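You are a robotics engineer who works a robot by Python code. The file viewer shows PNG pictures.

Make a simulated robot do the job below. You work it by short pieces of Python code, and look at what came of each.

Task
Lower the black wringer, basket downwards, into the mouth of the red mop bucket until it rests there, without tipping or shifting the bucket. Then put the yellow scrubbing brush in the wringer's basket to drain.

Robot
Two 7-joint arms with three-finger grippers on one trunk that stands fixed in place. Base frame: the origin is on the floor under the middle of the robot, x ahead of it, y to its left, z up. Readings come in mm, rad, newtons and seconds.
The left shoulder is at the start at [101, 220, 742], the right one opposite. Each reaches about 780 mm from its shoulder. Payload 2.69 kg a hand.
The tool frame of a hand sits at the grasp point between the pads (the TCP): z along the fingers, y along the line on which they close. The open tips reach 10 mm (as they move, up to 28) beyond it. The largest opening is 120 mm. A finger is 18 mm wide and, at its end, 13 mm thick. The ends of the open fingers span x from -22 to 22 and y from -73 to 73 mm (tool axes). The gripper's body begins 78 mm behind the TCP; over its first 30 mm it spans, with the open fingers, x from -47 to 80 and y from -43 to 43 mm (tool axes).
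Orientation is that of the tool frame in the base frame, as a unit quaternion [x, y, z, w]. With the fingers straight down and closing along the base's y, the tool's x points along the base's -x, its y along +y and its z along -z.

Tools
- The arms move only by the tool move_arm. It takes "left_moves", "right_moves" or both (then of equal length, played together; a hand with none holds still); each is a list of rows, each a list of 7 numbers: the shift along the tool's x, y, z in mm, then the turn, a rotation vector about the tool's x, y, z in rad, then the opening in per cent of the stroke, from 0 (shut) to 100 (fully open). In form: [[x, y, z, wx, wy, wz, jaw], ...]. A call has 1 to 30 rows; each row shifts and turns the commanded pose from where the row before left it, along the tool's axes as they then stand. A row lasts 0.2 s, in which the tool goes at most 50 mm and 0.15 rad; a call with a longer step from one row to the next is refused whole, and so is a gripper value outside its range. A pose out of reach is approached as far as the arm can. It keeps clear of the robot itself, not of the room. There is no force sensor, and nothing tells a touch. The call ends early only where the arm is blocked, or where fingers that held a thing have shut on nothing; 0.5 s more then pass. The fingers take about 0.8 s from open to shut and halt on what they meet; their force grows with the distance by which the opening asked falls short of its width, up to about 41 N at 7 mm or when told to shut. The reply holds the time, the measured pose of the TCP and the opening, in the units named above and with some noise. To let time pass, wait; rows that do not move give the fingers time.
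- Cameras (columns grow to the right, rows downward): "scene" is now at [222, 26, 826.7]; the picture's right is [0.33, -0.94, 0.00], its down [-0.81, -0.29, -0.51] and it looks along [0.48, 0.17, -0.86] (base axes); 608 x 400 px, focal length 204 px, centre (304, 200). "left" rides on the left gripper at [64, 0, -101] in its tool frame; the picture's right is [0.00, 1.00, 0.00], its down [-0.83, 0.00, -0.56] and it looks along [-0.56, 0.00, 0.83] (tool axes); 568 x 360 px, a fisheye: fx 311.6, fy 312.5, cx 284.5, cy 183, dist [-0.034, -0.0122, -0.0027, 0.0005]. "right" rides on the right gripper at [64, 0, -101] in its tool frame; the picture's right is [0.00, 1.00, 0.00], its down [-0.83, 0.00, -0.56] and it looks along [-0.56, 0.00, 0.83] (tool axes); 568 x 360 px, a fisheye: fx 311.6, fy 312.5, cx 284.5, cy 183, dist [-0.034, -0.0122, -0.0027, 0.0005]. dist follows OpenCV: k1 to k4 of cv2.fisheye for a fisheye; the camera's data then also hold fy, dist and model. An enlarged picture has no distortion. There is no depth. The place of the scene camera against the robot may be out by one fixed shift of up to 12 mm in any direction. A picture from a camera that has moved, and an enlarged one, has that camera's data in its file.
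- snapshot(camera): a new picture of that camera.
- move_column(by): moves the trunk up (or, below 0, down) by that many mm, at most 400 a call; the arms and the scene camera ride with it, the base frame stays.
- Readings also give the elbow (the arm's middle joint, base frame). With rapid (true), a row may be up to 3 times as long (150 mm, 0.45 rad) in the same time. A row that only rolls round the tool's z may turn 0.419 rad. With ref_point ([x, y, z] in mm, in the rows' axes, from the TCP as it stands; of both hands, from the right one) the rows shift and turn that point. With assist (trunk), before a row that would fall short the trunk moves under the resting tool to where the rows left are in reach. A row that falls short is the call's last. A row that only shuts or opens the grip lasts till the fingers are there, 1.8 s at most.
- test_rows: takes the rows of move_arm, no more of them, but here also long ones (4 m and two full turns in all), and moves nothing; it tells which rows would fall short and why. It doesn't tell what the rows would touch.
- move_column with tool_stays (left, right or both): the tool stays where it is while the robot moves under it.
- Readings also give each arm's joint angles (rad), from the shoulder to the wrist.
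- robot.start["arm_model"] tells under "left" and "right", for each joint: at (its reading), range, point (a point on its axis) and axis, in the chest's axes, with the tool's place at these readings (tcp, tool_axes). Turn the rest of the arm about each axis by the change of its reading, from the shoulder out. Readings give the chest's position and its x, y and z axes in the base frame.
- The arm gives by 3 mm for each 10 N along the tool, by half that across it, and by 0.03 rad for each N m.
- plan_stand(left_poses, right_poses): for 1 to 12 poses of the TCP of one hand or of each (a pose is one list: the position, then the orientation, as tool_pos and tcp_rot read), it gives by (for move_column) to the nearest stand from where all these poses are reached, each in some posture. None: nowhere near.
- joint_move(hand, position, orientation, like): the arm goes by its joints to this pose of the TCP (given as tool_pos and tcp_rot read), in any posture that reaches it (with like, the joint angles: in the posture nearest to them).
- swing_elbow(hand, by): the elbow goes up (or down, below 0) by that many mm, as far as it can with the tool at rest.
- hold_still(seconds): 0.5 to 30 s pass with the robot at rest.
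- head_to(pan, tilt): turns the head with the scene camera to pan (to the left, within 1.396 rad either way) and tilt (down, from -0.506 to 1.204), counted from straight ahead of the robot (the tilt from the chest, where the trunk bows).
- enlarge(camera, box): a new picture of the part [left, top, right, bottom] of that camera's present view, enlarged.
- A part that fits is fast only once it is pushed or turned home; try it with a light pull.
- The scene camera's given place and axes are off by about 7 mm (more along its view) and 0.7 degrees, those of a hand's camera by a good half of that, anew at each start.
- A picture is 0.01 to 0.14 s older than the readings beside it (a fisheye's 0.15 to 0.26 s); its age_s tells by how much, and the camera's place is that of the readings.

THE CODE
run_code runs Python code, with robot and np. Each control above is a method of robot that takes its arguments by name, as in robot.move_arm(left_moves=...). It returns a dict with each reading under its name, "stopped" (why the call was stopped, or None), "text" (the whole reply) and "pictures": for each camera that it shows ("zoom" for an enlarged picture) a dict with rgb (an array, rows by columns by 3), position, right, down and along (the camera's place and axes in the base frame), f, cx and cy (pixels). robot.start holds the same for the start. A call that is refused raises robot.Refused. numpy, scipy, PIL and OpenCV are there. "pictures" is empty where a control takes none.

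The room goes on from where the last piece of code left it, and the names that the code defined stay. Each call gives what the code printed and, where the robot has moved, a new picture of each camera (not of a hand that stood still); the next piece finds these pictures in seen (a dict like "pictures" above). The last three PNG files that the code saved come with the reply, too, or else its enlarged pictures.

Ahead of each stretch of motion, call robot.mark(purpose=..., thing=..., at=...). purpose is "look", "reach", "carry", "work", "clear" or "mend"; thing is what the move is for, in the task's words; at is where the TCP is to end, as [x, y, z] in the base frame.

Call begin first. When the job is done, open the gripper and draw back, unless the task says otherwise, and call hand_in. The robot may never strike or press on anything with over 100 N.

Request:
begin()

```text
The code runs in /workdir/runs/start0.
time_s: 0.0
left_tool_pos: [353.5, 346.2, 508.7]
left_tcp_rot: [0.0, 1.0, 0.0, -0.001]
left_finger_gap: 120.2
left_joint angles: [2.951, -0.389, -0.876, 2.292, -1.81, 0.902, 1.532]
left_elbow: [334.3, 130.6, 893.1]
right_tool_pos: [494.6, -22.2, 544.7]
right_tcp_rot: [0.0, 1.0, 0.0, 0.001]
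right_finger_gap: 119.9
right_joint angles: [2.644, 0.223, 1.211, 1.546, 1.906, 1.309, -1.922]
right_elbow: [379.2, -259.1, 826.4]
trunk travel left (down, up): [-116.0, 322.0]
chest position: [86.2, -0.4, 755.0]
chest axes: [[0.734, 0.0, -0.6792], [0.0, 1.0, 0.0], [0.6792, 0.0, 0.734]]
head pan, tilt: [0.342, 1.037]
at 0 s; pictures: scene, right, left
```

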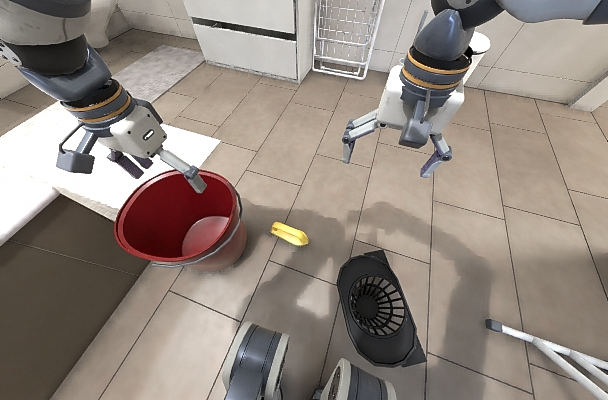

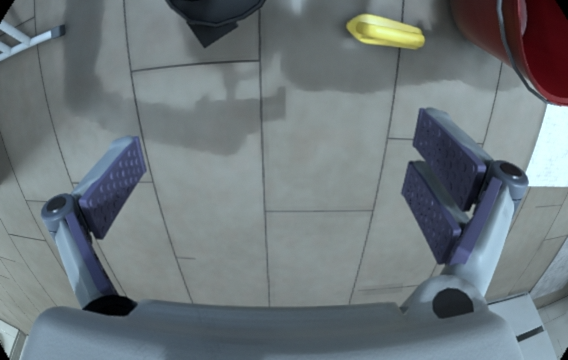

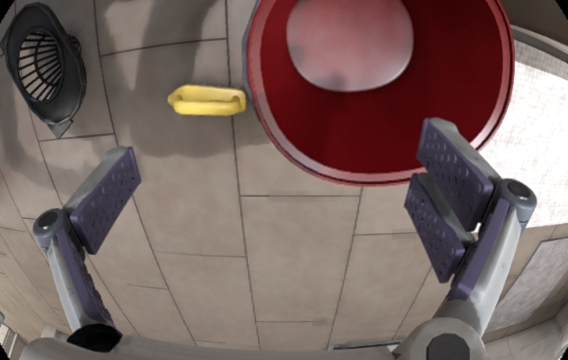

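```python
import json
from PIL import Image
print(robot.start.keys())
for k,v in robot.start['pictures'].items():
    print(k,{a:(b if a!='rgb' else b.shape) for a,b in v.items()})
print(robot.start['arm_model'])
r=robot.enlarge(camera='scene',box=[320,235,445,380]); print(r['text']); z1=r['pictures']['zoom']; print({a:(b if a!='rgb' else b.shape) for a,b in z1.items()})
r=robot.enlarge(camera='scene',box=[100,150,260,290]); z2=r['pictures']['zoom']
r=robot.enlarge(camera='scene',box=[255,205,325,260]); z3=r['pictures']['zoom']
```

```text
dict_keys(['stopped', 'text', 'time_s', 'left_tool_pos', 'left_tcp_rot', 'left_finger_gap', 'left_joint angles', 'left_elbow', 'right_tool_pos', 'right_tcp_rot', 'right_finger_gap', 'right_joint angles', 'right_elbow', 'trunk travel left (down, up)', 'chest position', 'chest axes', 'head pan, tilt', 'pictures', 'arm_model'])
scene {'position': array([222. ,  26. , 826.7]), 'right': array([ 0.3348, -0.9423,  0.    ]), 'down': array([-0.8107, -0.2881, -0.5097]), 'along': array([ 0.4803,  0.1707, -0.8603]), 'f': 203.8, 'cx': 304.0, 'cy': 200.0, 'age_s': 0.096, 'rgb': (400, 608, 3)}
right {'position': array([429.5, -22.5, 645.2]), 'right': array([-0.0044,  1.    , -0.0014]), 'down': array([0.8309, 0.0045, 0.5564]), 'along': array([ 0.5564,  0.0013, -0.8309]), 'f': 311.6, 'cx': 284.5, 'cy': 183.0, 'fy': 312.5, 'dist': array([-0.034 , -0.0122, -0.0027,  0.0005]), 'model': 'fisheye', 'age_s': 0.247, 'rgb': (360, 568, 3)}
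left {'position': array([289.6, 347.6, 611.8]), 'right': array([4.e-03, 1.e+00, 4.e-04]), 'down': array([ 0.8312, -0.0035,  0.556 ]), 'along': array([ 0.556 , -0.002 , -0.8311]), 'f': 311.6, 'cx': 284.5, 'cy': 183.0, 'fy': 312.5, 'dist': array([-0.034 , -0.0122, -0.0027,  0.0005]), 'model': 'fisheye', 'age_s': 0.193, 'rgb': (360, 568, 3)}
{'left': {'at': [2.95205, -0.38921, -0.8765, 2.29162, -1.81078, 0.90303, 1.5324], 'range': [[-1.15192, 2.96706], [-0.40143, 2.56563], [-2.56563, 2.56563], [0.03491, 2.51327], [-2.86234, 2.86234], [-2.00713, 2.00713], [-3.00197, 3.00197]], 'point': [[20.0, 154.2, 0.0], [20.0, 220.2, 0.0], [35.2, 187.1, 79.4], [90.1, 129.8, 269.3], [140.8, 202.6, 250.9], [213.6, 346.0, 164.0], [251.0, 346.0, 123.7]], 'axis': [[0.0, -1.0, 0.0], [-0.9821, 0.0, 0.1884], [-0.1743, 0.3795, -0.9086], [-0.709, 0.592, 0.3832], [-0.3984, -0.7847, 0.475], [-0.7337, -0.0382, -0.6784], [-0.6789, 0.0, 0.7342]], 'slides': [False, False, False, False, False, False, False], 'tcp': [363.3, 346.0, 2.2], 'tool_axes': [[-0.7342, 0.0002, -0.6789], [0.0001, 1.0, 0.0001], [0.6789, 0.0, -0.7342]]}, 'right': {'at': [2.64348, 0.22393, 1.21091, 1.54654, 1.90677, 1.30812, -1.92178], 'range': [[-1.15192, 2.96706], [-0.40143, 2.56563], [-2.56563, 2.56563], [0.03491, 2.51327], [-2.86234, 2.86234], [-2.00713, 2.00713], [-3.00197, 3.00197]], 'point': [[20.0, -154.2, 0.0], [20.0, -220.2, 0.0], [60.7, -239.6, 74.8], [167.2, -259.1, 249.8], [216.2, -188.0, 277.1], [293.0, -22.2, 283.5], [330.4, -22.2, 243.2]], 'axis': [[0.0, -1.0, 0.0], [0.8785, 0.0, -0.4777], [0.4658, -0.2221, 0.8566], [-0.7848, 0.3434, 0.5158], [0.4199, 0.9069, 0.0352], [-0.689, 0.3438, -0.6381], [0.6795, 0.0001, -0.7337]], 'slides': [False, False, False, False, False, False, False], 'tcp': [442.7, -22.2, 121.8], 'tool_axes':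 [[-0.7337, -0.0001, -0.6795], [-0.0001, 1.0, 0.0], [0.6795, 0.0001, -0.7337]]}}
2.76 times; it has an f, cx and cy of its own
{'position': array([222. ,  26. , 826.7]), 'right': array([ 0.3348, -0.9423,  0.    ]), 'down': array([-0.8107, -0.2881, -0.5097]), 'along': array([ 0.4803,  0.1707, -0.8603]), 'f': 562.1, 'cx': 87.4, 'cy': -96.6, 'age_s': 0.096, 'rgb': (400, 608, 3)}
at 0 s; pictures: 002_zoom.png, 003_zoom.png, 004_zoom.png
```

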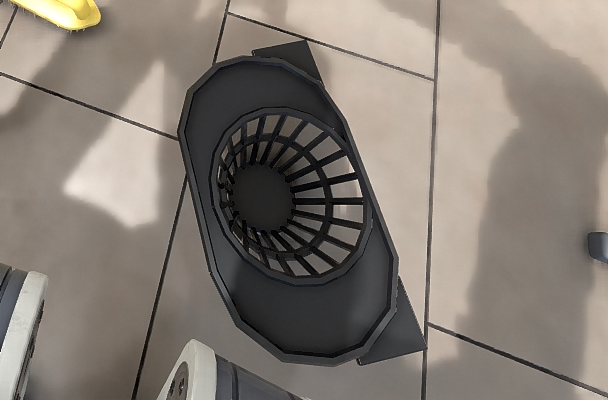

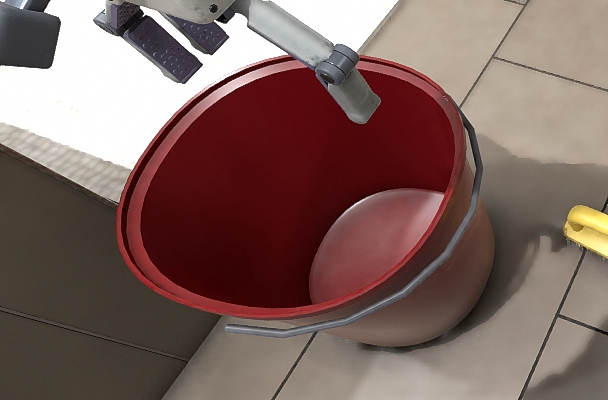

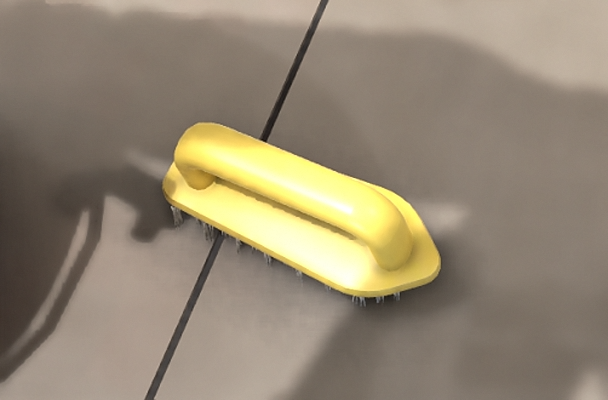

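```python
r=robot.enlarge(camera='left',box=[0,0,110,145]); z4=r['pictures']['zoom']; print({a:(b if a!='rgb' else b.shape) for a,b in z4.items()})
r=robot.enlarge(camera='right',box=[150,0,280,70]); z5=r['pictures']['zoom']; print({a:(b if a!='rgb' else b.shape) for a,b in z5.items()})
r=robot.enlarge(camera='left',box=[230,0,530,200]); z6=r['pictures']['zoom']; print({a:(b if a!='rgb' else b.shape) for a,b in z6.items()})
```

```text
{'position': array([289.6, 347.6, 611.8]), 'right': array([4.e-03, 1.e+00, 4.e-04]), 'down': array([ 0.8312, -0.0035,  0.556 ]), 'along': array([ 0.556 , -0.002 , -0.8311]), 'f': 283.3, 'cx': 607.3, 'cy': 607.3, 'age_s': 0.193, 'rgb': (568, 568, 3)}
{'position': array([429.5, -22.5, 645.2]), 'right': array([-0.0044,  1.    , -0.0014]), 'down': array([0.8309, 0.0045, 0.5564]), 'along': array([ 0.5564,  0.0013, -0.8309]), 'f': 1068.4, 'cx': 584.0, 'cy': 883.0, 'age_s': 0.247, 'rgb': (568, 568, 3)}
{'position': array([289.6, 347.6, 611.8]), 'right': array([4.e-03, 1.e+00, 4.e-04]), 'down': array([ 0.8312, -0.0035,  0.556 ]), 'along': array([ 0.556 , -0.002 , -0.8311]), 'f': 363.6, 'cx': 74.2, 'cy': 454.0, 'age_s': 0.193, 'rgb': (568, 568, 3)}
at 0 s; pictures: 005_zoom.png, 006_zoom.png, 007_zoom.png
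```

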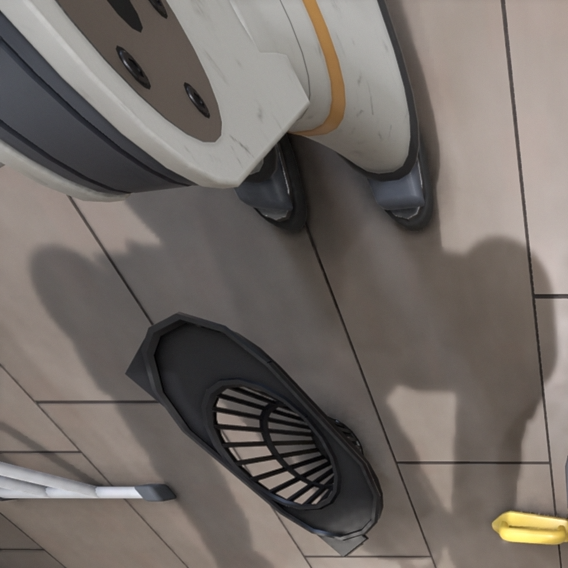

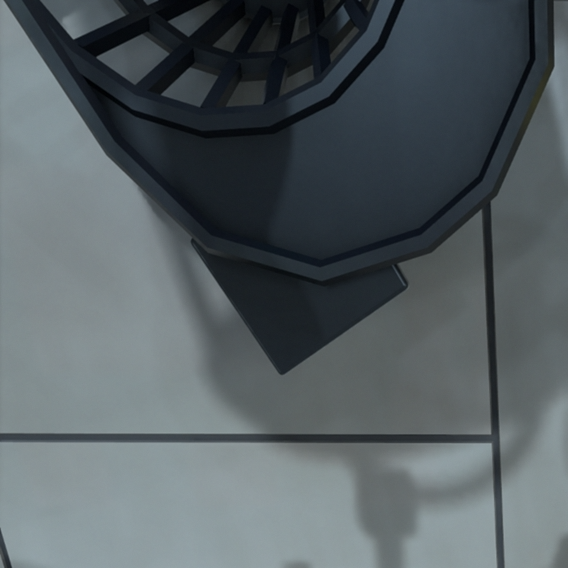

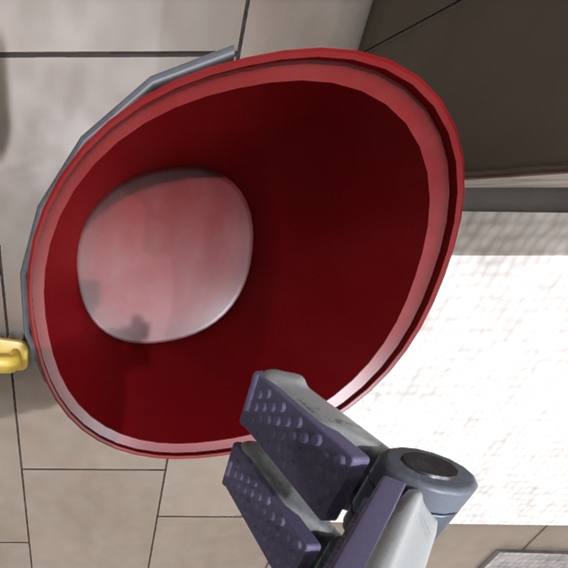

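```python
import cv2
def ray(c,u,v):
    if c.get('model')=='fisheye':
        K=np.array([[c['f'],0,c['cx']],[0,c['fy'],c['cy']],[0,0,1.]])
        p=cv2.fisheye.undistortPoints(np.array([[[u,v]]],float),K,np.array(c['dist'],float))[0,0]
        x,y=p
    else:
        x=(u-c['cx'])/c['f']; y=(v-c['cy'])/c['f']
    d=np.array(c['right'])*x+np.array(c['down'])*y+np.array(c['along'])
    return np.array(c['position'],float),d/np.linalg.norm(d)
def onz(c,u,v,z):
    o,d=ray(c,u,v); return o+d*(z-o[2])/d[2]
def proj(c,P):
    P=np.atleast_2d(np.array(P,float))-np.array(c['position'])
    X=P@np.array(c['right']);Y=P@np.array(c['down']);Z=P@np.array(c['along'])
    if c.get('model')=='fisheye':
        r=np.hypot(X,Y); th=np.arctan2(r,Z); k=c['dist']
        td=th*(1+k[0]*th**2+k[1]*th**4+k[2]*th**6+k[3]*th**8)
        return np.c_[c['cx']+c['f']*td*X/r,c['cy']+c['fy']*td*Y/r]
    return np.c_[c['cx']+c['f']*X/Z,c['cy']+c['f']*Y/Z]
def tri(*obs):
    A=np.zeros((3,3));b=np.zeros(3);R=[]
    for c,u,v in obs:
        o,d=ray(c,u,v);M=np.eye(3)-np.outer(d,d);A+=M;b+=M@o;R.append((o,M))
    P=np.linalg.solve(A,b)
    return P.round(1),[round(float(np.linalg.norm(M@(P-o))),1) for o,M in R]
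def info(z): print({a:(b if a!='rgb' else b.shape) for a,b in z.items()})
def zoom(cam,box):
    return robot.enlarge(camera=cam,box=box)['pictures']['zoom']
def save(z,name,s=2,gamma=0.6):
    im=(255*(z['rgb']/255.)**gamma).astype(np.uint8)
    Image.fromarray(cv2.resize(im,None,fx=s,fy=s,interpolation=cv2.INTER_CUBIC)).save(name)
z7=zoom('right',[100,0,330,12]); info(z7); save(z7,'a.png')
z8=zoom('left',[0,10,90,140]);info(z8); 
z9=zoom('left',[25,85,95,142]);info(z9); save(z9,'c.png')
save(z1,'b.png')
```

```text
{'position': array([429.5, -22.5, 645.2]), 'right': array([-0.0044,  1.    , -0.0014]), 'down': array([0.8309, 0.0045, 0.5564]), 'along': array([ 0.5564,  0.0013, -0.8309]), 'f': 569.6, 'cx': 471.1, 'cy': 694.6, 'age_s': 0.247, 'rgb': (568, 568, 3)}
{'position': array([289.6, 347.6, 611.8]), 'right': array([4.e-03, 1.e+00, 4.e-04]), 'down': array([ 0.8312, -0.0035,  0.556 ]), 'along': array([ 0.556 , -0.002 , -0.8311]), 'f': 286.7, 'cx': 614.7, 'cy': 614.7, 'age_s': 0.193, 'rgb': (568, 568, 3)}
{'position': array([289.6, 347.6, 611.8]), 'right': array([4.e-03, 1.e+00, 4.e-04]), 'down': array([ 0.8312, -0.0035,  0.556 ]), 'along': array([ 0.556 , -0.002 , -0.8311]), 'f': 1071.0, 'cx': 1334.4, 'cy': 617.8, 'age_s': 0.193, 'rgb': (568, 568, 3)}
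at 0 s; pictures: a.png, c.png, b.png
```

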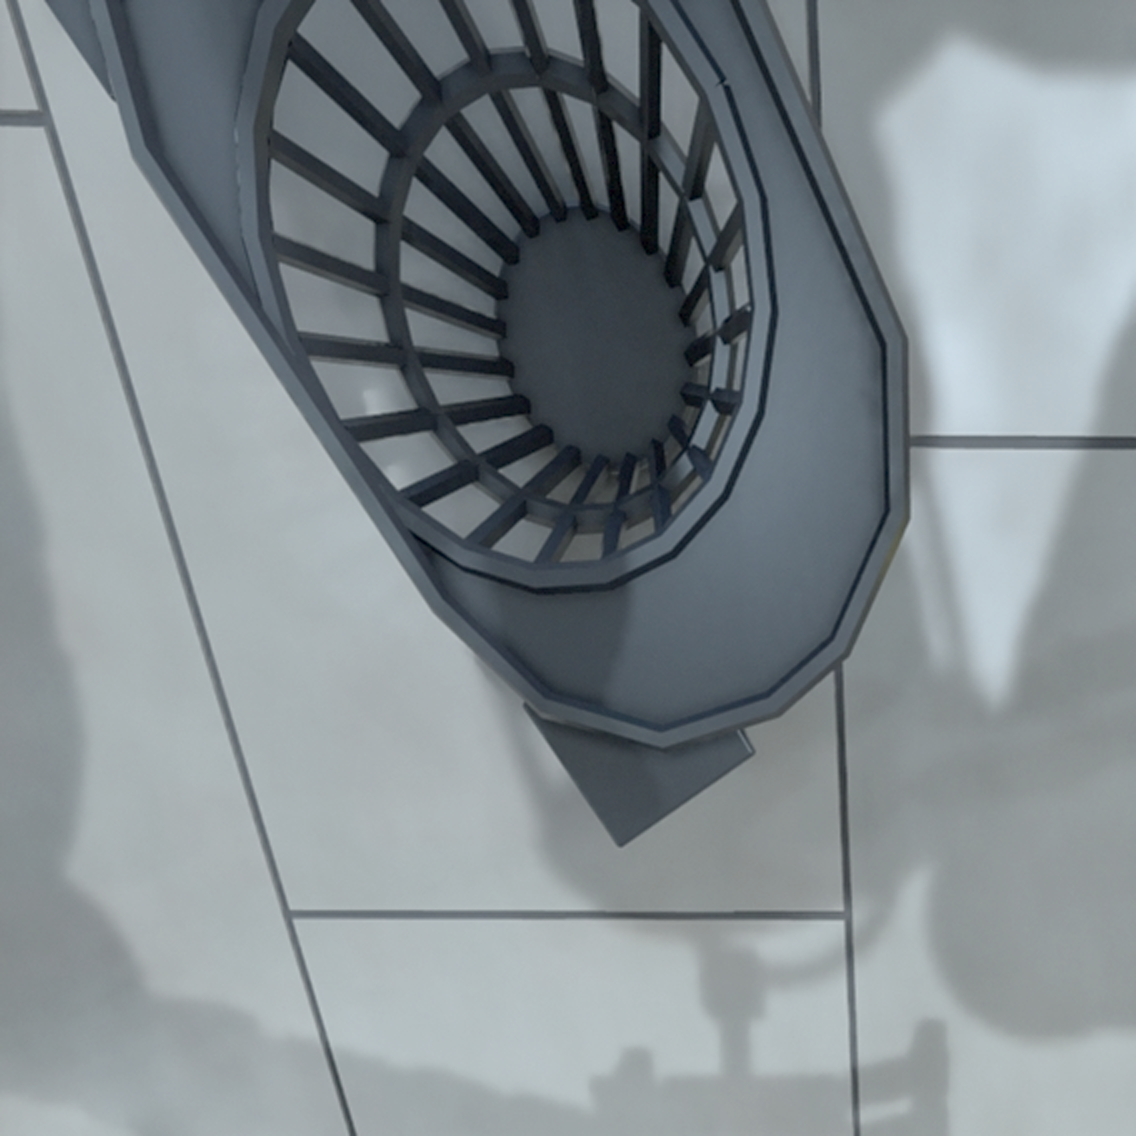

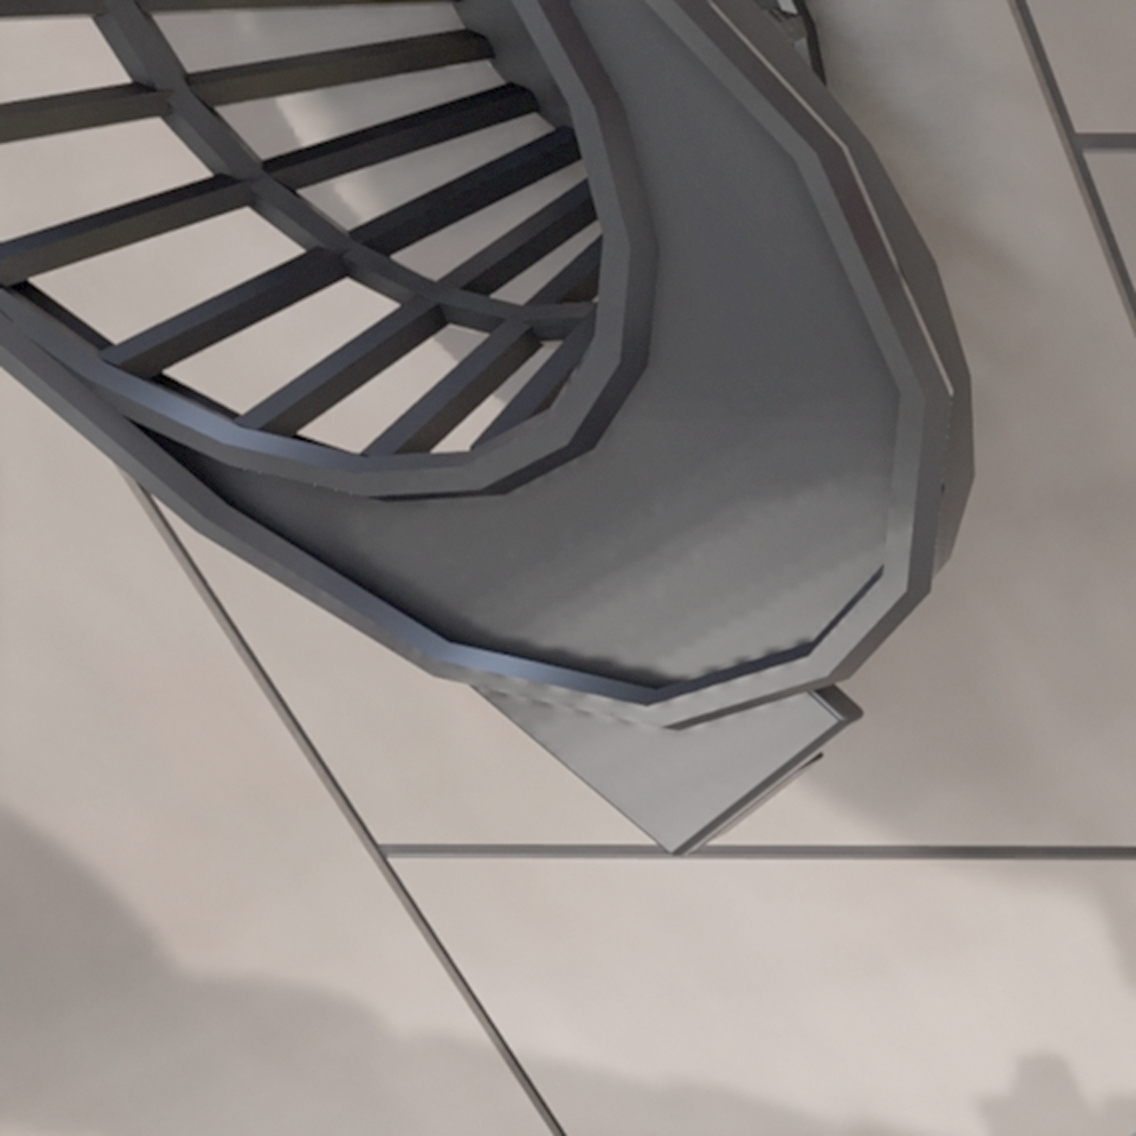

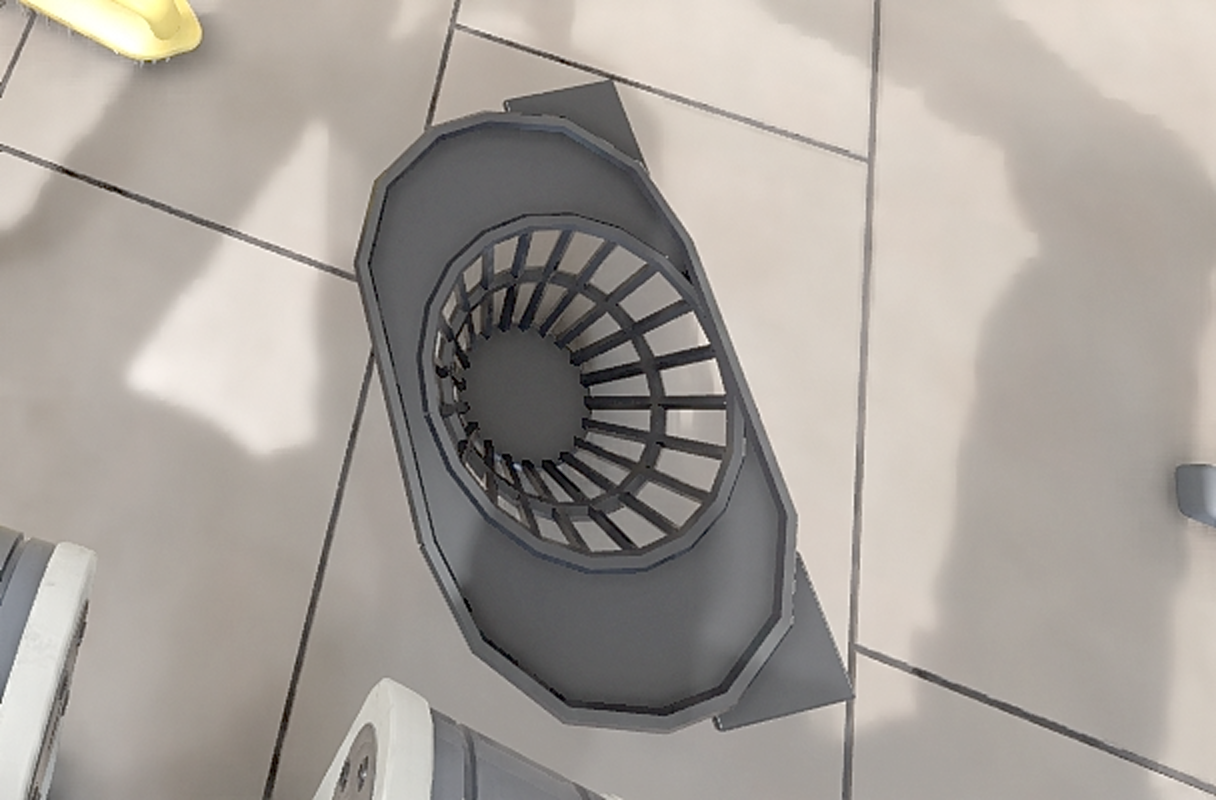

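```python
def h(c,u,v,s=2): return (c,(u+.5)/s-.5,(v+.5)/s-.5)
print('tab corner',tri(h(z7,621,846),h(z9,678,853),h(z1,612,81)), tri(h(z7,621,846),h(z9,678,853)))
print('tab corner2',tri(h(z7,753,752),h(z9,850,716),h(z1,504,102)))
print('rim vertex',tri(h(z7,665,745),h(z9,675,727),h(z1,560,116)))
print('floor T',tri(h(z7,291,914),h(z9,382,851),h(z1,869,161)), tri(h(z7,291,914),h(z9,382,851)))
print('floor T2',tri(h(z7,848,915),h(z1,454,26)))
for c,u,v in [h(z7,291,914),h(z9,382,851),h(z1,869,161)]: print(onz(c,u,v,0))
print('near tab',tri((z4,125,373),h(z1,853,696)))
z10=zoom('left',[20,0,100,70]);info(z10); save(z10,'a.png')
z11=zoom('left',[55,25,100,75]);info(z11); save(z11,'b.png')
z12=zoom('right',[20,0,400,6]);info(z12); save(z12,'c.png')
```

```text
tab corner (array([ 514. , -163.8,  105.7]), [5.4, 5.2, 10.3]) (array([ 510. , -162.7,  101.8]), [0.7, 0.7])
tab corner2 (array([ 477.7, -101.9,  106.2]), [4.7, 5.0, 9.1])
rim vertex (array([ 475.3, -134.7,  119. ]), [5.7, 5.1, 9.6])
floor T (array([ 568.2, -383.9,  -20.2]), [6.2, 5.8, 11.7]) (array([ 563.8, -383.3,  -24.8]), [0.7, 0.7])
floor T2 (array([544.8, -68.5,  63.2]), [0.2, 0.2])
[ 558.21671669 -370.25890489    0.        ]
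[ 553.82434546 -354.65223905    0.        ]
[ 571.76360938 -380.11527902    0.        ]
near tab (array([ 240.1, -334.5,   95.4]), [5.9, 5.9])
{'position': array([289.6, 347.6, 611.8]), 'right': array([4.e-03, 1.e+00, 4.e-04]), 'down': array([ 0.8312, -0.0035,  0.556 ]), 'along': array([ 0.556 , -0.002 , -0.8311]), 'f': 640.1, 'cx': 1035.7, 'cy': 784.0, 'age_s': 0.193, 'rgb': (568, 568, 3)}
{'position': array([289.6, 347.6, 611.8]), 'right': array([4.e-03, 1.e+00, 4.e-04]), 'down': array([ 0.8312, -0.0035,  0.556 ]), 'along': array([ 0.556 , -0.002 , -0.8311]), 'f': 1494.0, 'cx': 1653.1, 'cy': 1168.2, 'age_s': 0.193, 'rgb': (568, 568, 3)}
{'position': array([429.5, -22.5, 645.2]), 'right': array([-0.0044,  1.    , -0.0014]), 'down': array([0.8309, 0.0045, 0.5564]), 'along': array([ 0.5564,  0.0013, -0.8309]), 'f': 273.6, 'cx': 442.6, 'cy': 527.3, 'age_s': 0.247, 'rgb': (568, 568, 3)}
at 0 s; pictures: a.png, b.png, c.png
```

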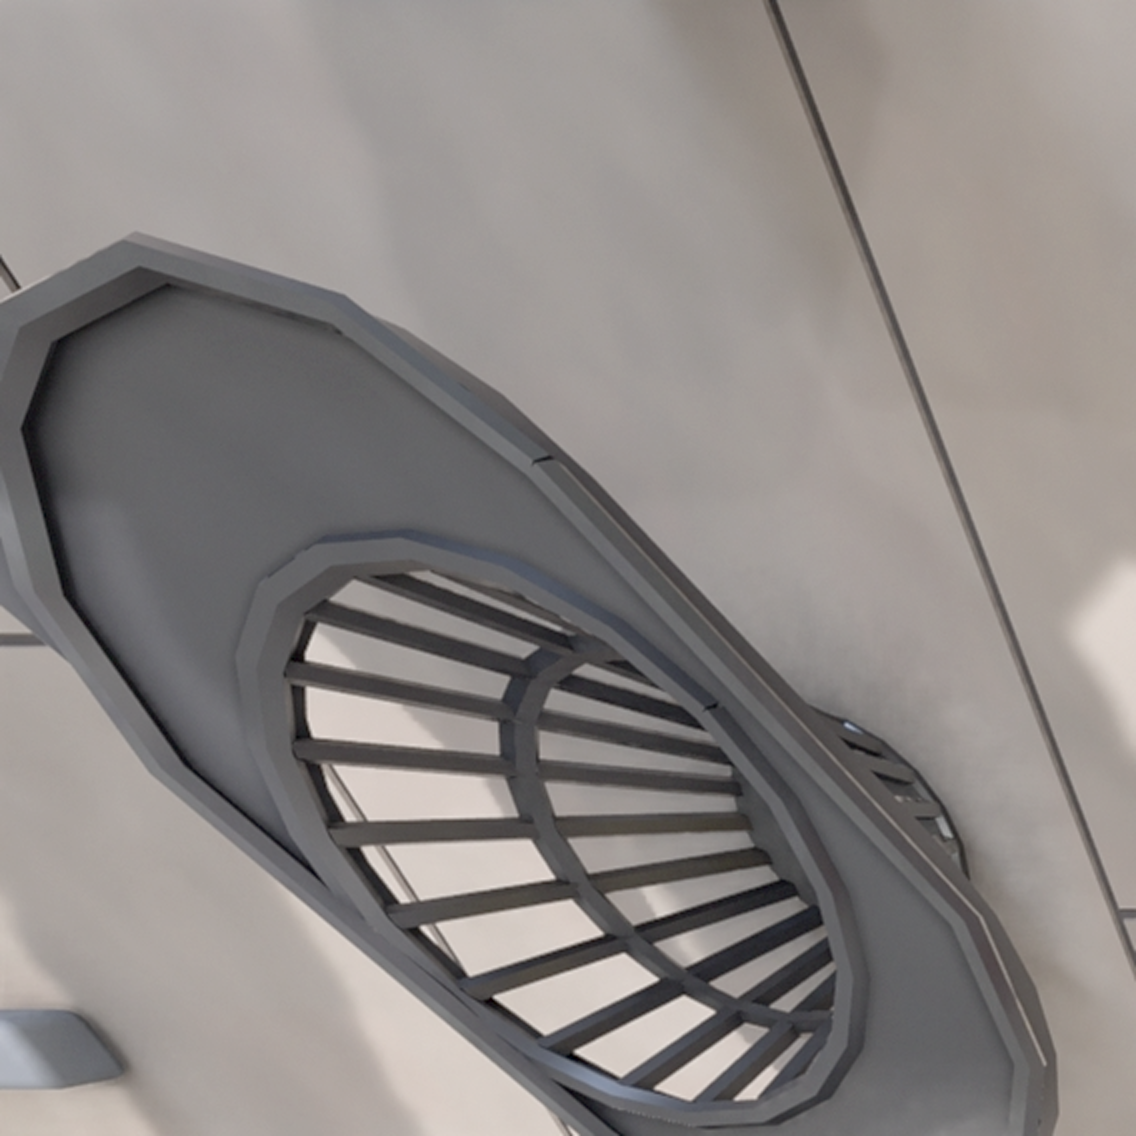

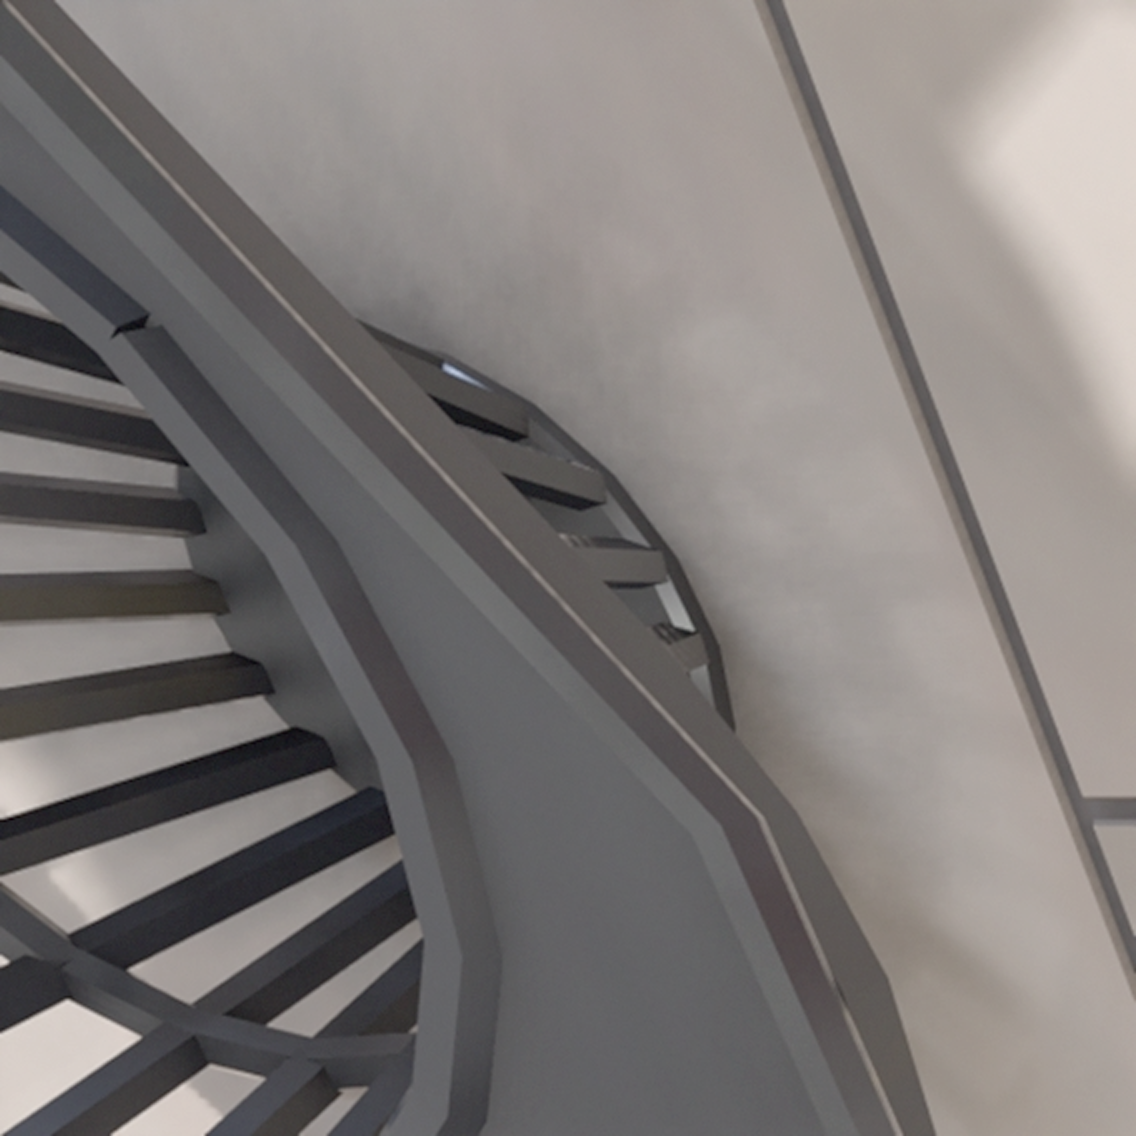

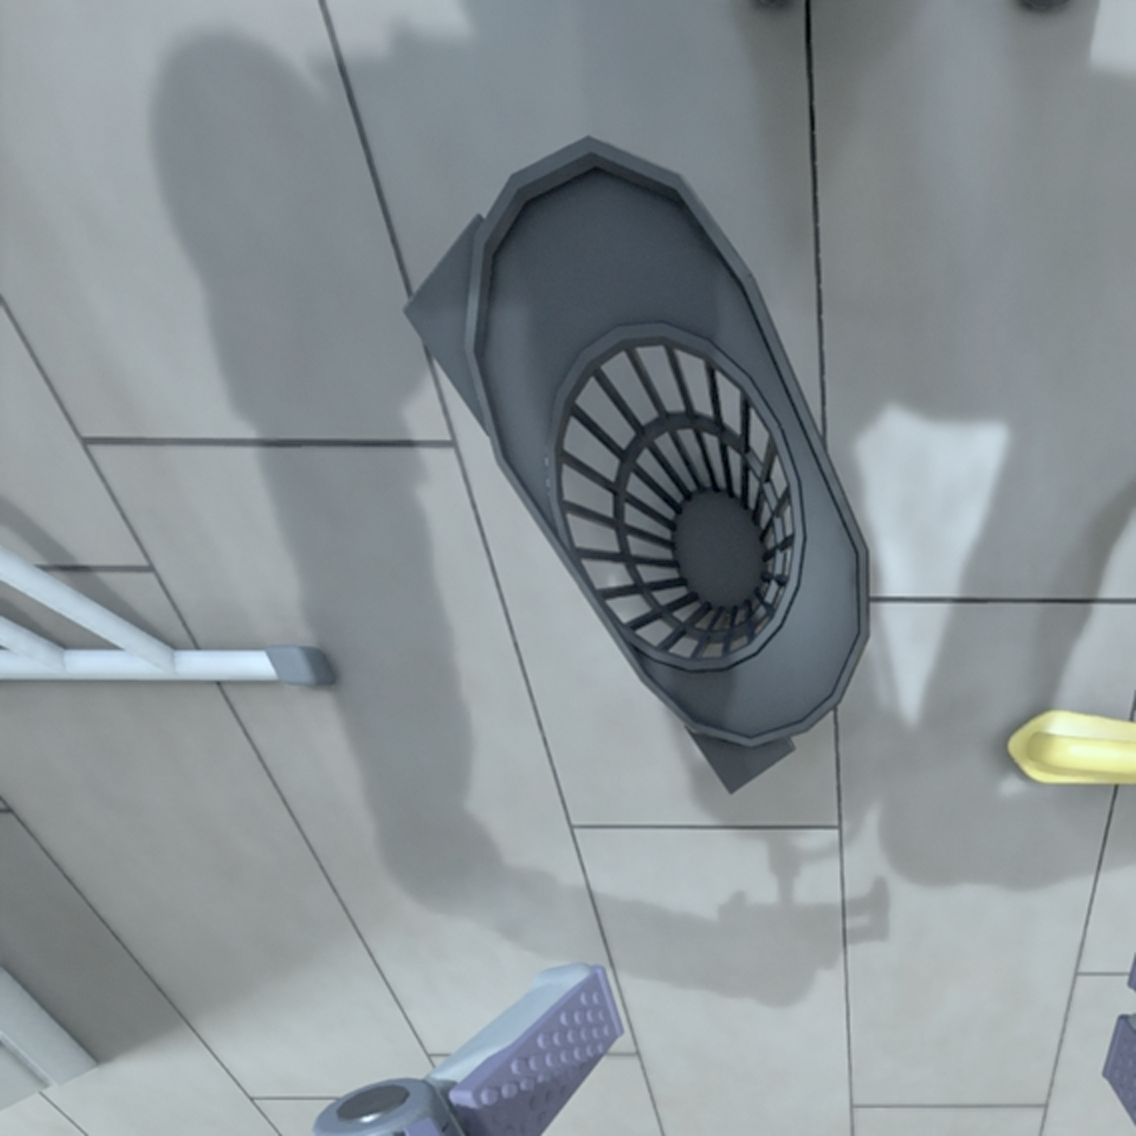

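```python
def ortho(c,z,x0,x1,y0,y1,res=1.0):
    xs=np.arange(x1,x0,-res); ys=np.arange(y1,y0,-res)
    X,Y=np.meshgrid(xs,ys,indexing='ij')
    P=np.c_[X.ravel(),Y.ravel(),np.full(X.size,z)]
    uv=proj(c,P).astype(np.float32)
    Z=(P-np.array(c['position']))@np.array(c['along']); uv[Z<=0]=-100
    return cv2.remap(c['rgb'],uv[:,0].reshape(X.shape),uv[:,1].reshape(X.shape),cv2.INTER_CUBIC)
zr2=zoom('right',[260,0,568,120]); info(zr2); save(zr2,'a.png',gamma=.8)
zl2=zoom('left',[60,0,330,160]); info(zl2); save(zl2,'b.png',gamma=.8)
zs2=zoom('scene',[130,130,450,340]); info(zs2); save(zs2,'c.png',gamma=.8)
```

```text
{'position': array([429.5, -22.5, 645.2]), 'right': array([-0.0044,  1.    , -0.0014]), 'down': array([0.8309, 0.0045, 0.5564]), 'along': array([ 0.5564,  0.0013, -0.8309]), 'f': 254.1, 'cx': 22.9, 'cy': 544.7, 'age_s': 0.247, 'rgb': (568, 568, 3)}
{'position': array([289.6, 347.6, 611.8]), 'right': array([4.e-03, 1.e+00, 4.e-04]), 'down': array([ 0.8312, -0.0035,  0.556 ]), 'along': array([ 0.556 , -0.002 , -0.8311]), 'f': 434.5, 'cx': 494.0, 'cy': 500.7, 'age_s': 0.193, 'rgb': (568, 568, 3)}
{'position': array([222. ,  26. , 826.7]), 'right': array([ 0.3348, -0.9423,  0.    ]), 'down': array([-0.8107, -0.2881, -0.5097]), 'along': array([ 0.4803,  0.1707, -0.8603]), 'f': 387.1, 'cx': 330.6, 'cy': 133.5, 'age_s': 0.096, 'rgb': (400, 608, 3)}
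at 0 s; pictures: a.png, b.png, c.png
```

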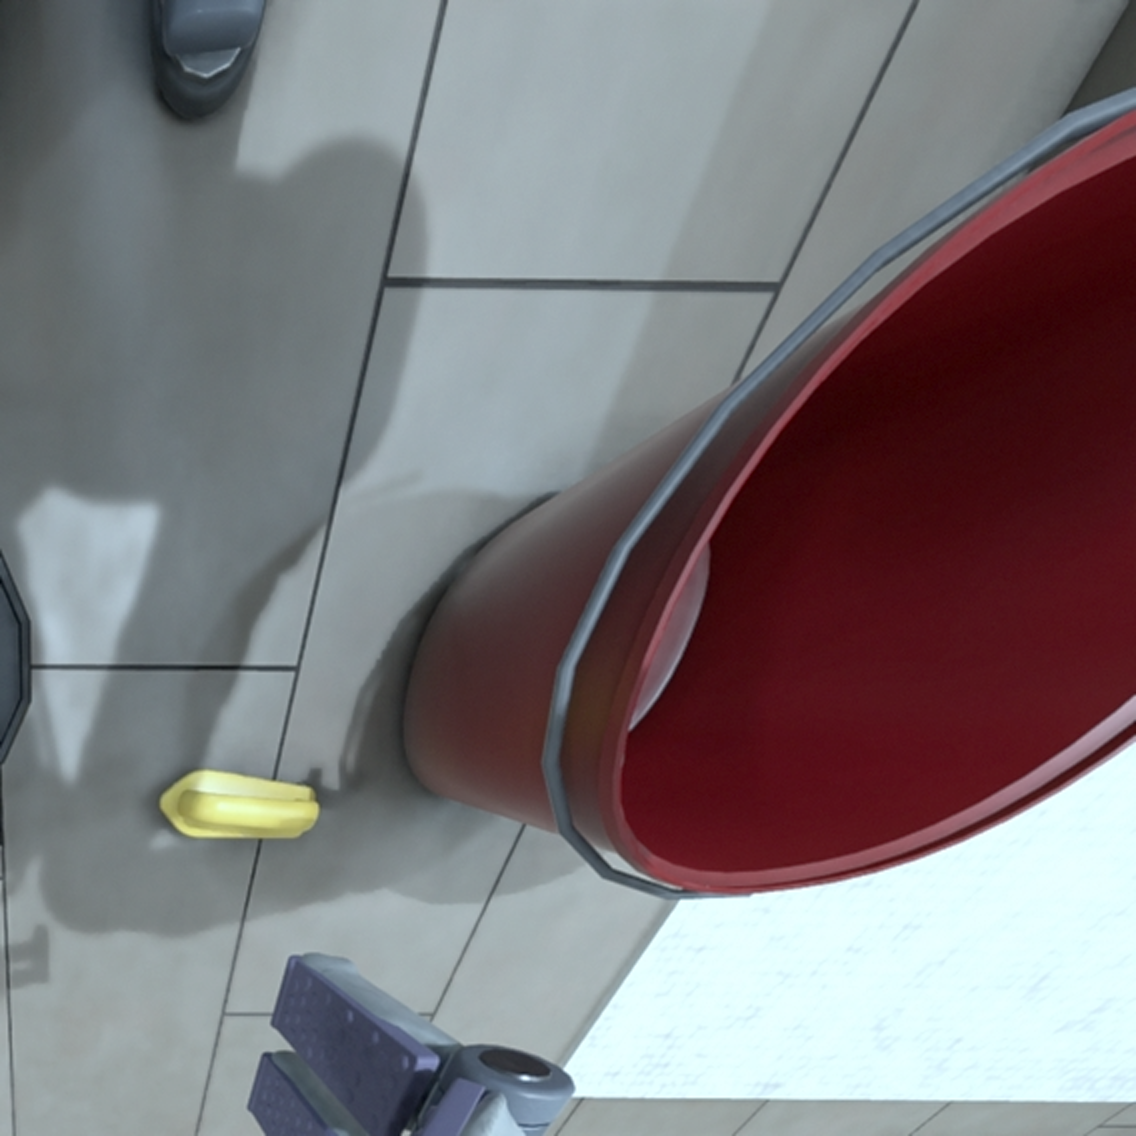

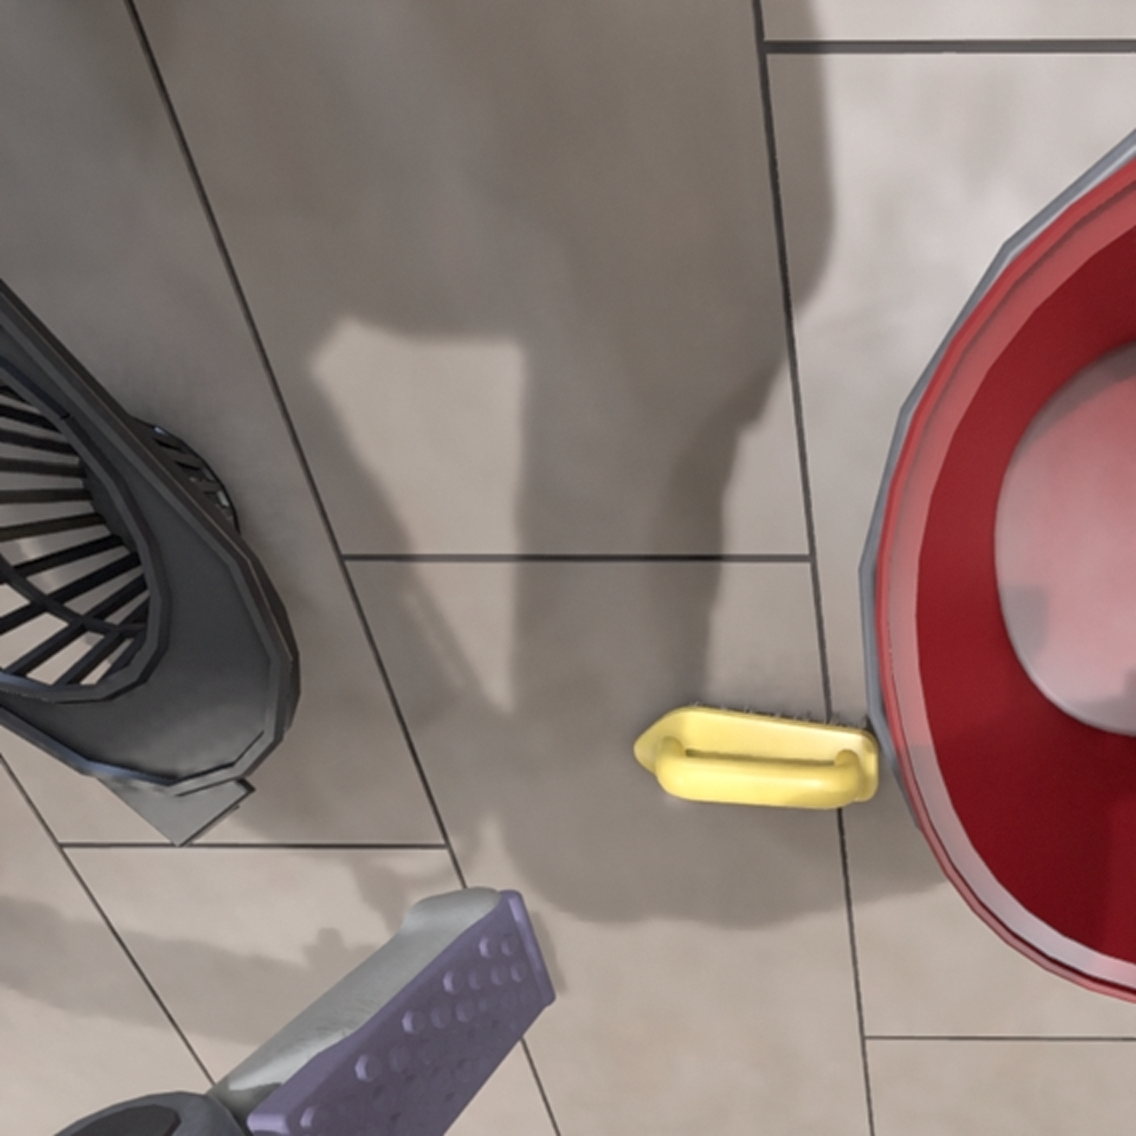

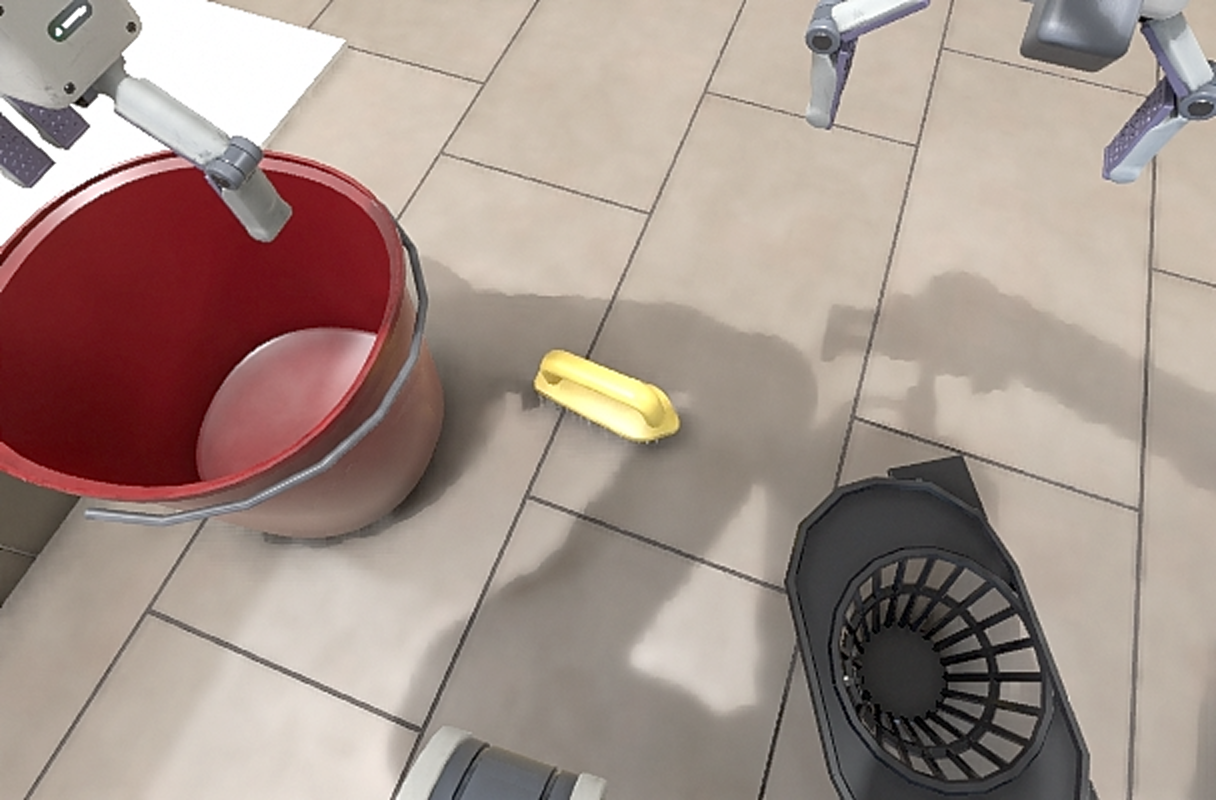

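```python
from scipy.optimize import least_squares
from scipy.spatial.transform import Rotation as Rot
for z in (z1,z2,z3,zs2): z['cam']='scene'
for z in (z4,z6,z8,z9,z10,z11,zl2): z['cam']='left'
for z in (z5,z7,z12,zr2): z['cam']='right'
for k,v in robot.start['pictures'].items(): v['cam']=k
CORR={k:np.zeros(6) for k in ('scene','left','right')}
def fix(c,corr=None):
    p=(corr or CORR)[c['cam']]
    R=np.c_[c['right'],c['down'],c['along']]
    R2=R@Rot.from_rotvec(p[3:]).as_matrix()
    d=dict(c); d['position']=np.array(c['position'])+R@p[:3]; d['right'],d['down'],d['along']=R2.T
    return d
floor={
'A':[h(z7,291,914),h(z12,573,826),h(z9,382,851),h(zl2,62,845),h(z1,869,161),h(zs2,1139,511)],
'B':[h(z7,848,915),h(z12,839,828),h(zl2,446,847),h(z1,454,26),h(zs2,854,417)],
'C':[h(zr2,297,668),h(zl2,812,558),h(zs2,529,496)],
'D':[h(zr2,386,282),h(zl2,762,47),h(zs2,421,729)],
'E':[h(zr2,779,287),h(zs2,150,611)],
'F':[h(zr2,226,1014),h(zl2,863,1038),h(zs2,649,213),(z6,21,469)],
'G':[h(zr2,432,1016),h(zs2,442,154),(z6,164,470)],
'H':[h(z12,853,1106),h(zs2,916,146)],
'I':[h(z12,1045,1106),h(zs2,707,93)],
'K':[h(z12,454,444),h(z1,853,648)]}
free={'t1':[h(z7,621,846),h(z9,678,853),h(z1,612,81),h(z12,731,793)],
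't2':[h(z7,753,752),h(z9,850,716),h(z1,504,102)],
't3':[(z4,125,373),h(z1,853,696),h(z12,404,311)],
'btip':[h(zr2,160,803),h(zl2,634,748),(z3,440,265)]}
for k,o in floor.items(): print(k,[onz(*a,0)[:2].round(0).tolist() for a in o])
def BA(floor,free):
    fk=list(floor);gk=list(free)
    x0=np.r_[np.zeros(18),np.concatenate([onz(*floor[k][0],0)[:2] for k in fk]),np.concatenate([tri(*free[k])[0] for k in gk])]
    def res(x):
        corr={'scene':x[0:6],'left':x[6:12],'right':x[12:18]}
        r=[x[0:3]/8,x[3:6]/.009,x[6:9]/2.5,x[9:12]/.006,x[12:15]/2.5,x[15:18]/.006]
        for i,k in enumerate(fk):
            P=np.r_[x[18+2*i:20+2*i],0]
            for c,u,v in floor[k]: r.append((proj(fix(c,corr),P)[0]-[u,v])/.6)
        n=18+2*len(fk)
        for i,k in enumerate(gk):
            P=x[n+3*i:n+3*i+3]
            for c,u,v in free[k]: r.append((proj(fix(c,corr),P)[0]-[u,v])/1.5)
        return np.concatenate(r)
    s=least_squares(res,x0,loss='soft_l1',x_scale='jac'); x=s.x
    print('cost',s.cost,'rms',np.sqrt(np.mean(s.fun[18:]**2)), 'max',np.abs(s.fun[18:]).max())
    print(x[:18].reshape(3,6).round(4))
    for i,k in enumerate(fk): print(k,x[18+2*i:20+2*i].round(1))
    n=18+2*len(fk)
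    for i,k in enumerate(gk): print(k,x[n+3*i:n+3*i+3].round(1))
    return {'scene':x[0:6],'left':x[6:12],'right':x[12:18]}
np.set_printoptions(suppress=True,linewidth=150)
CORR=BA(floor,free)
```

```text
A [[558.0, -370.0], [558.0, -370.0], [554.0, -355.0], [553.0, -353.0], [572.0, -380.0], [572.0, -380.0]]
B [[557.0, -73.0], [558.0, -75.0], [556.0, -64.0], [571.0, -76.0], [573.0, -77.0]]
C [[362.0, 222.0], [361.0, 236.0], [372.0, 228.0]]
D [[141.0, 227.0], [138.0, 238.0], [146.0, 233.0]]
E [[142.0, 519.0], [145.0, 533.0]]
F [[733.0, 227.0], [736.0, 237.0], [755.0, 233.0], [736.0, 235.0]]
G [[735.0, 514.0], [753.0, 531.0], [740.0, 533.0]]
H [[955.0, -71.0], [982.0, -73.0]]
I [[953.0, 220.0], [979.0, 226.0]]
K [[266.0, -375.0], [273.0, -382.0]]
cost 15.495416736117486 rms 0.5469369456932964 max 1.6435561481667567
[[-0.3505  9.137  11.1184 -0.0037 -0.0058  0.0017]
 [ 0.4992 -0.746   1.9398 -0.0012 -0.0084 -0.0068]
 [-0.4715  1.4295 -3.3079 -0.0013  0.0051  0.004 ]]
A [ 558.3 -367.3]
B [558.4 -70.7]
C [362.3 229.2]
D [139.2 232.1]
E [139.4 528.2]
F [737.  231.4]
G [738.  526.1]
H [958.1 -67.1]
I [956.9 225.7]
K [ 265.5 -371.1]
t1 [ 508.  -157.6  114.9]
t2 [472.7 -97.8 113.9]
t3 [ 239.1 -314.   118.7]
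btip [476.5 102.3  31.5]
at 0 s; pictures: none, as the robot has not moved
```

```python
def T(*obs): return tri(*[(fix(c),u,v) for c,u,v in obs])
print('rim vertex far',T(h(z7,665,745),h(z9,675,727),h(z12,752,745)))
print('rim seam', T(h(z10,545,458),h(z12,752,276),h(z1,420,546)))
print('ring seam', T(h(z10,711,707),h(z7,720,83),h(z11,130,325)))
print('rim near vertex', T(h(z10,135,235),h(z12,589,137),h(z1,563,723)))
print('rim v', T(h(z7,906,340),h(z11,760,815),h(z1,357,270),h(z12,869,553)))
print('tab t4', T(h(z12,478,214),h(z1,719,730)))
print('bottom', T(h(z7,596,338),h(z1,522,397)))
def grid(im,x0,x1,y0,y1,res,step=50):
    im=im.copy()
    for x in range(int(np.ceil(x0/step)*step),int(x1)+1,step):
        r=int((x1-x)/res); cv2.line(im,(0,r),(im.shape[1],r),(0,255,255),1); cv2.putText(im,str(x),(2,r-2),0,.45,(0,0,255),1)
    for y in range(int(np.ceil(y0/step)*step),int(y1)+1,step):
        c=int((y1-y)/res); cv2.line(im,(c,0),(c,im.shape[0]),(0,255,255),1); cv2.putText(im,str(y),(c+2,12),0,.45,(0,0,255),1)
    return im
def og(c,z,b,res=.5,g=.6):
    im=ortho(fix(c),z,*b,res); im=(255*(im/255.)**g).astype(np.uint8)
    return cv2.addWeighted(im,.55,grid(im,*b,res),.45,0)
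b=(160,540,-350,-20)
Image.fromarray(np.hstack([og(z12,128,b),og(z1,128,b)])).save('a.png')
save(z6,'b.png',gamma=.7); save(z2,'c.png',gamma=.7)
```

```text
rim vertex far (array([ 469.8, -131.2,  125.5]), [0.6, 1.6, 1.0])
rim seam (array([228.1, -99.8, 126.4]), [0.2, 0.3, 0.1])
ring seam (array([287.9, -90.8, 122.5]), [0.1, 0.0, 0.1])
rim near vertex (array([ 181.8, -181.4,  125.7]), [0.4, 0.6, 0.6])
rim v (array([347.4, -34.1, 120.5]), [0.8, 0.9, 2.5, 1.8])
tab t4 (array([ 203.9, -255. ,  117.2]), [0.4, 0.4])
bottom (array([ 329.1, -165.6,    2.5]), [0.5, 0.5])
at 0 s; pictures: a.png, b.png, c.png
```

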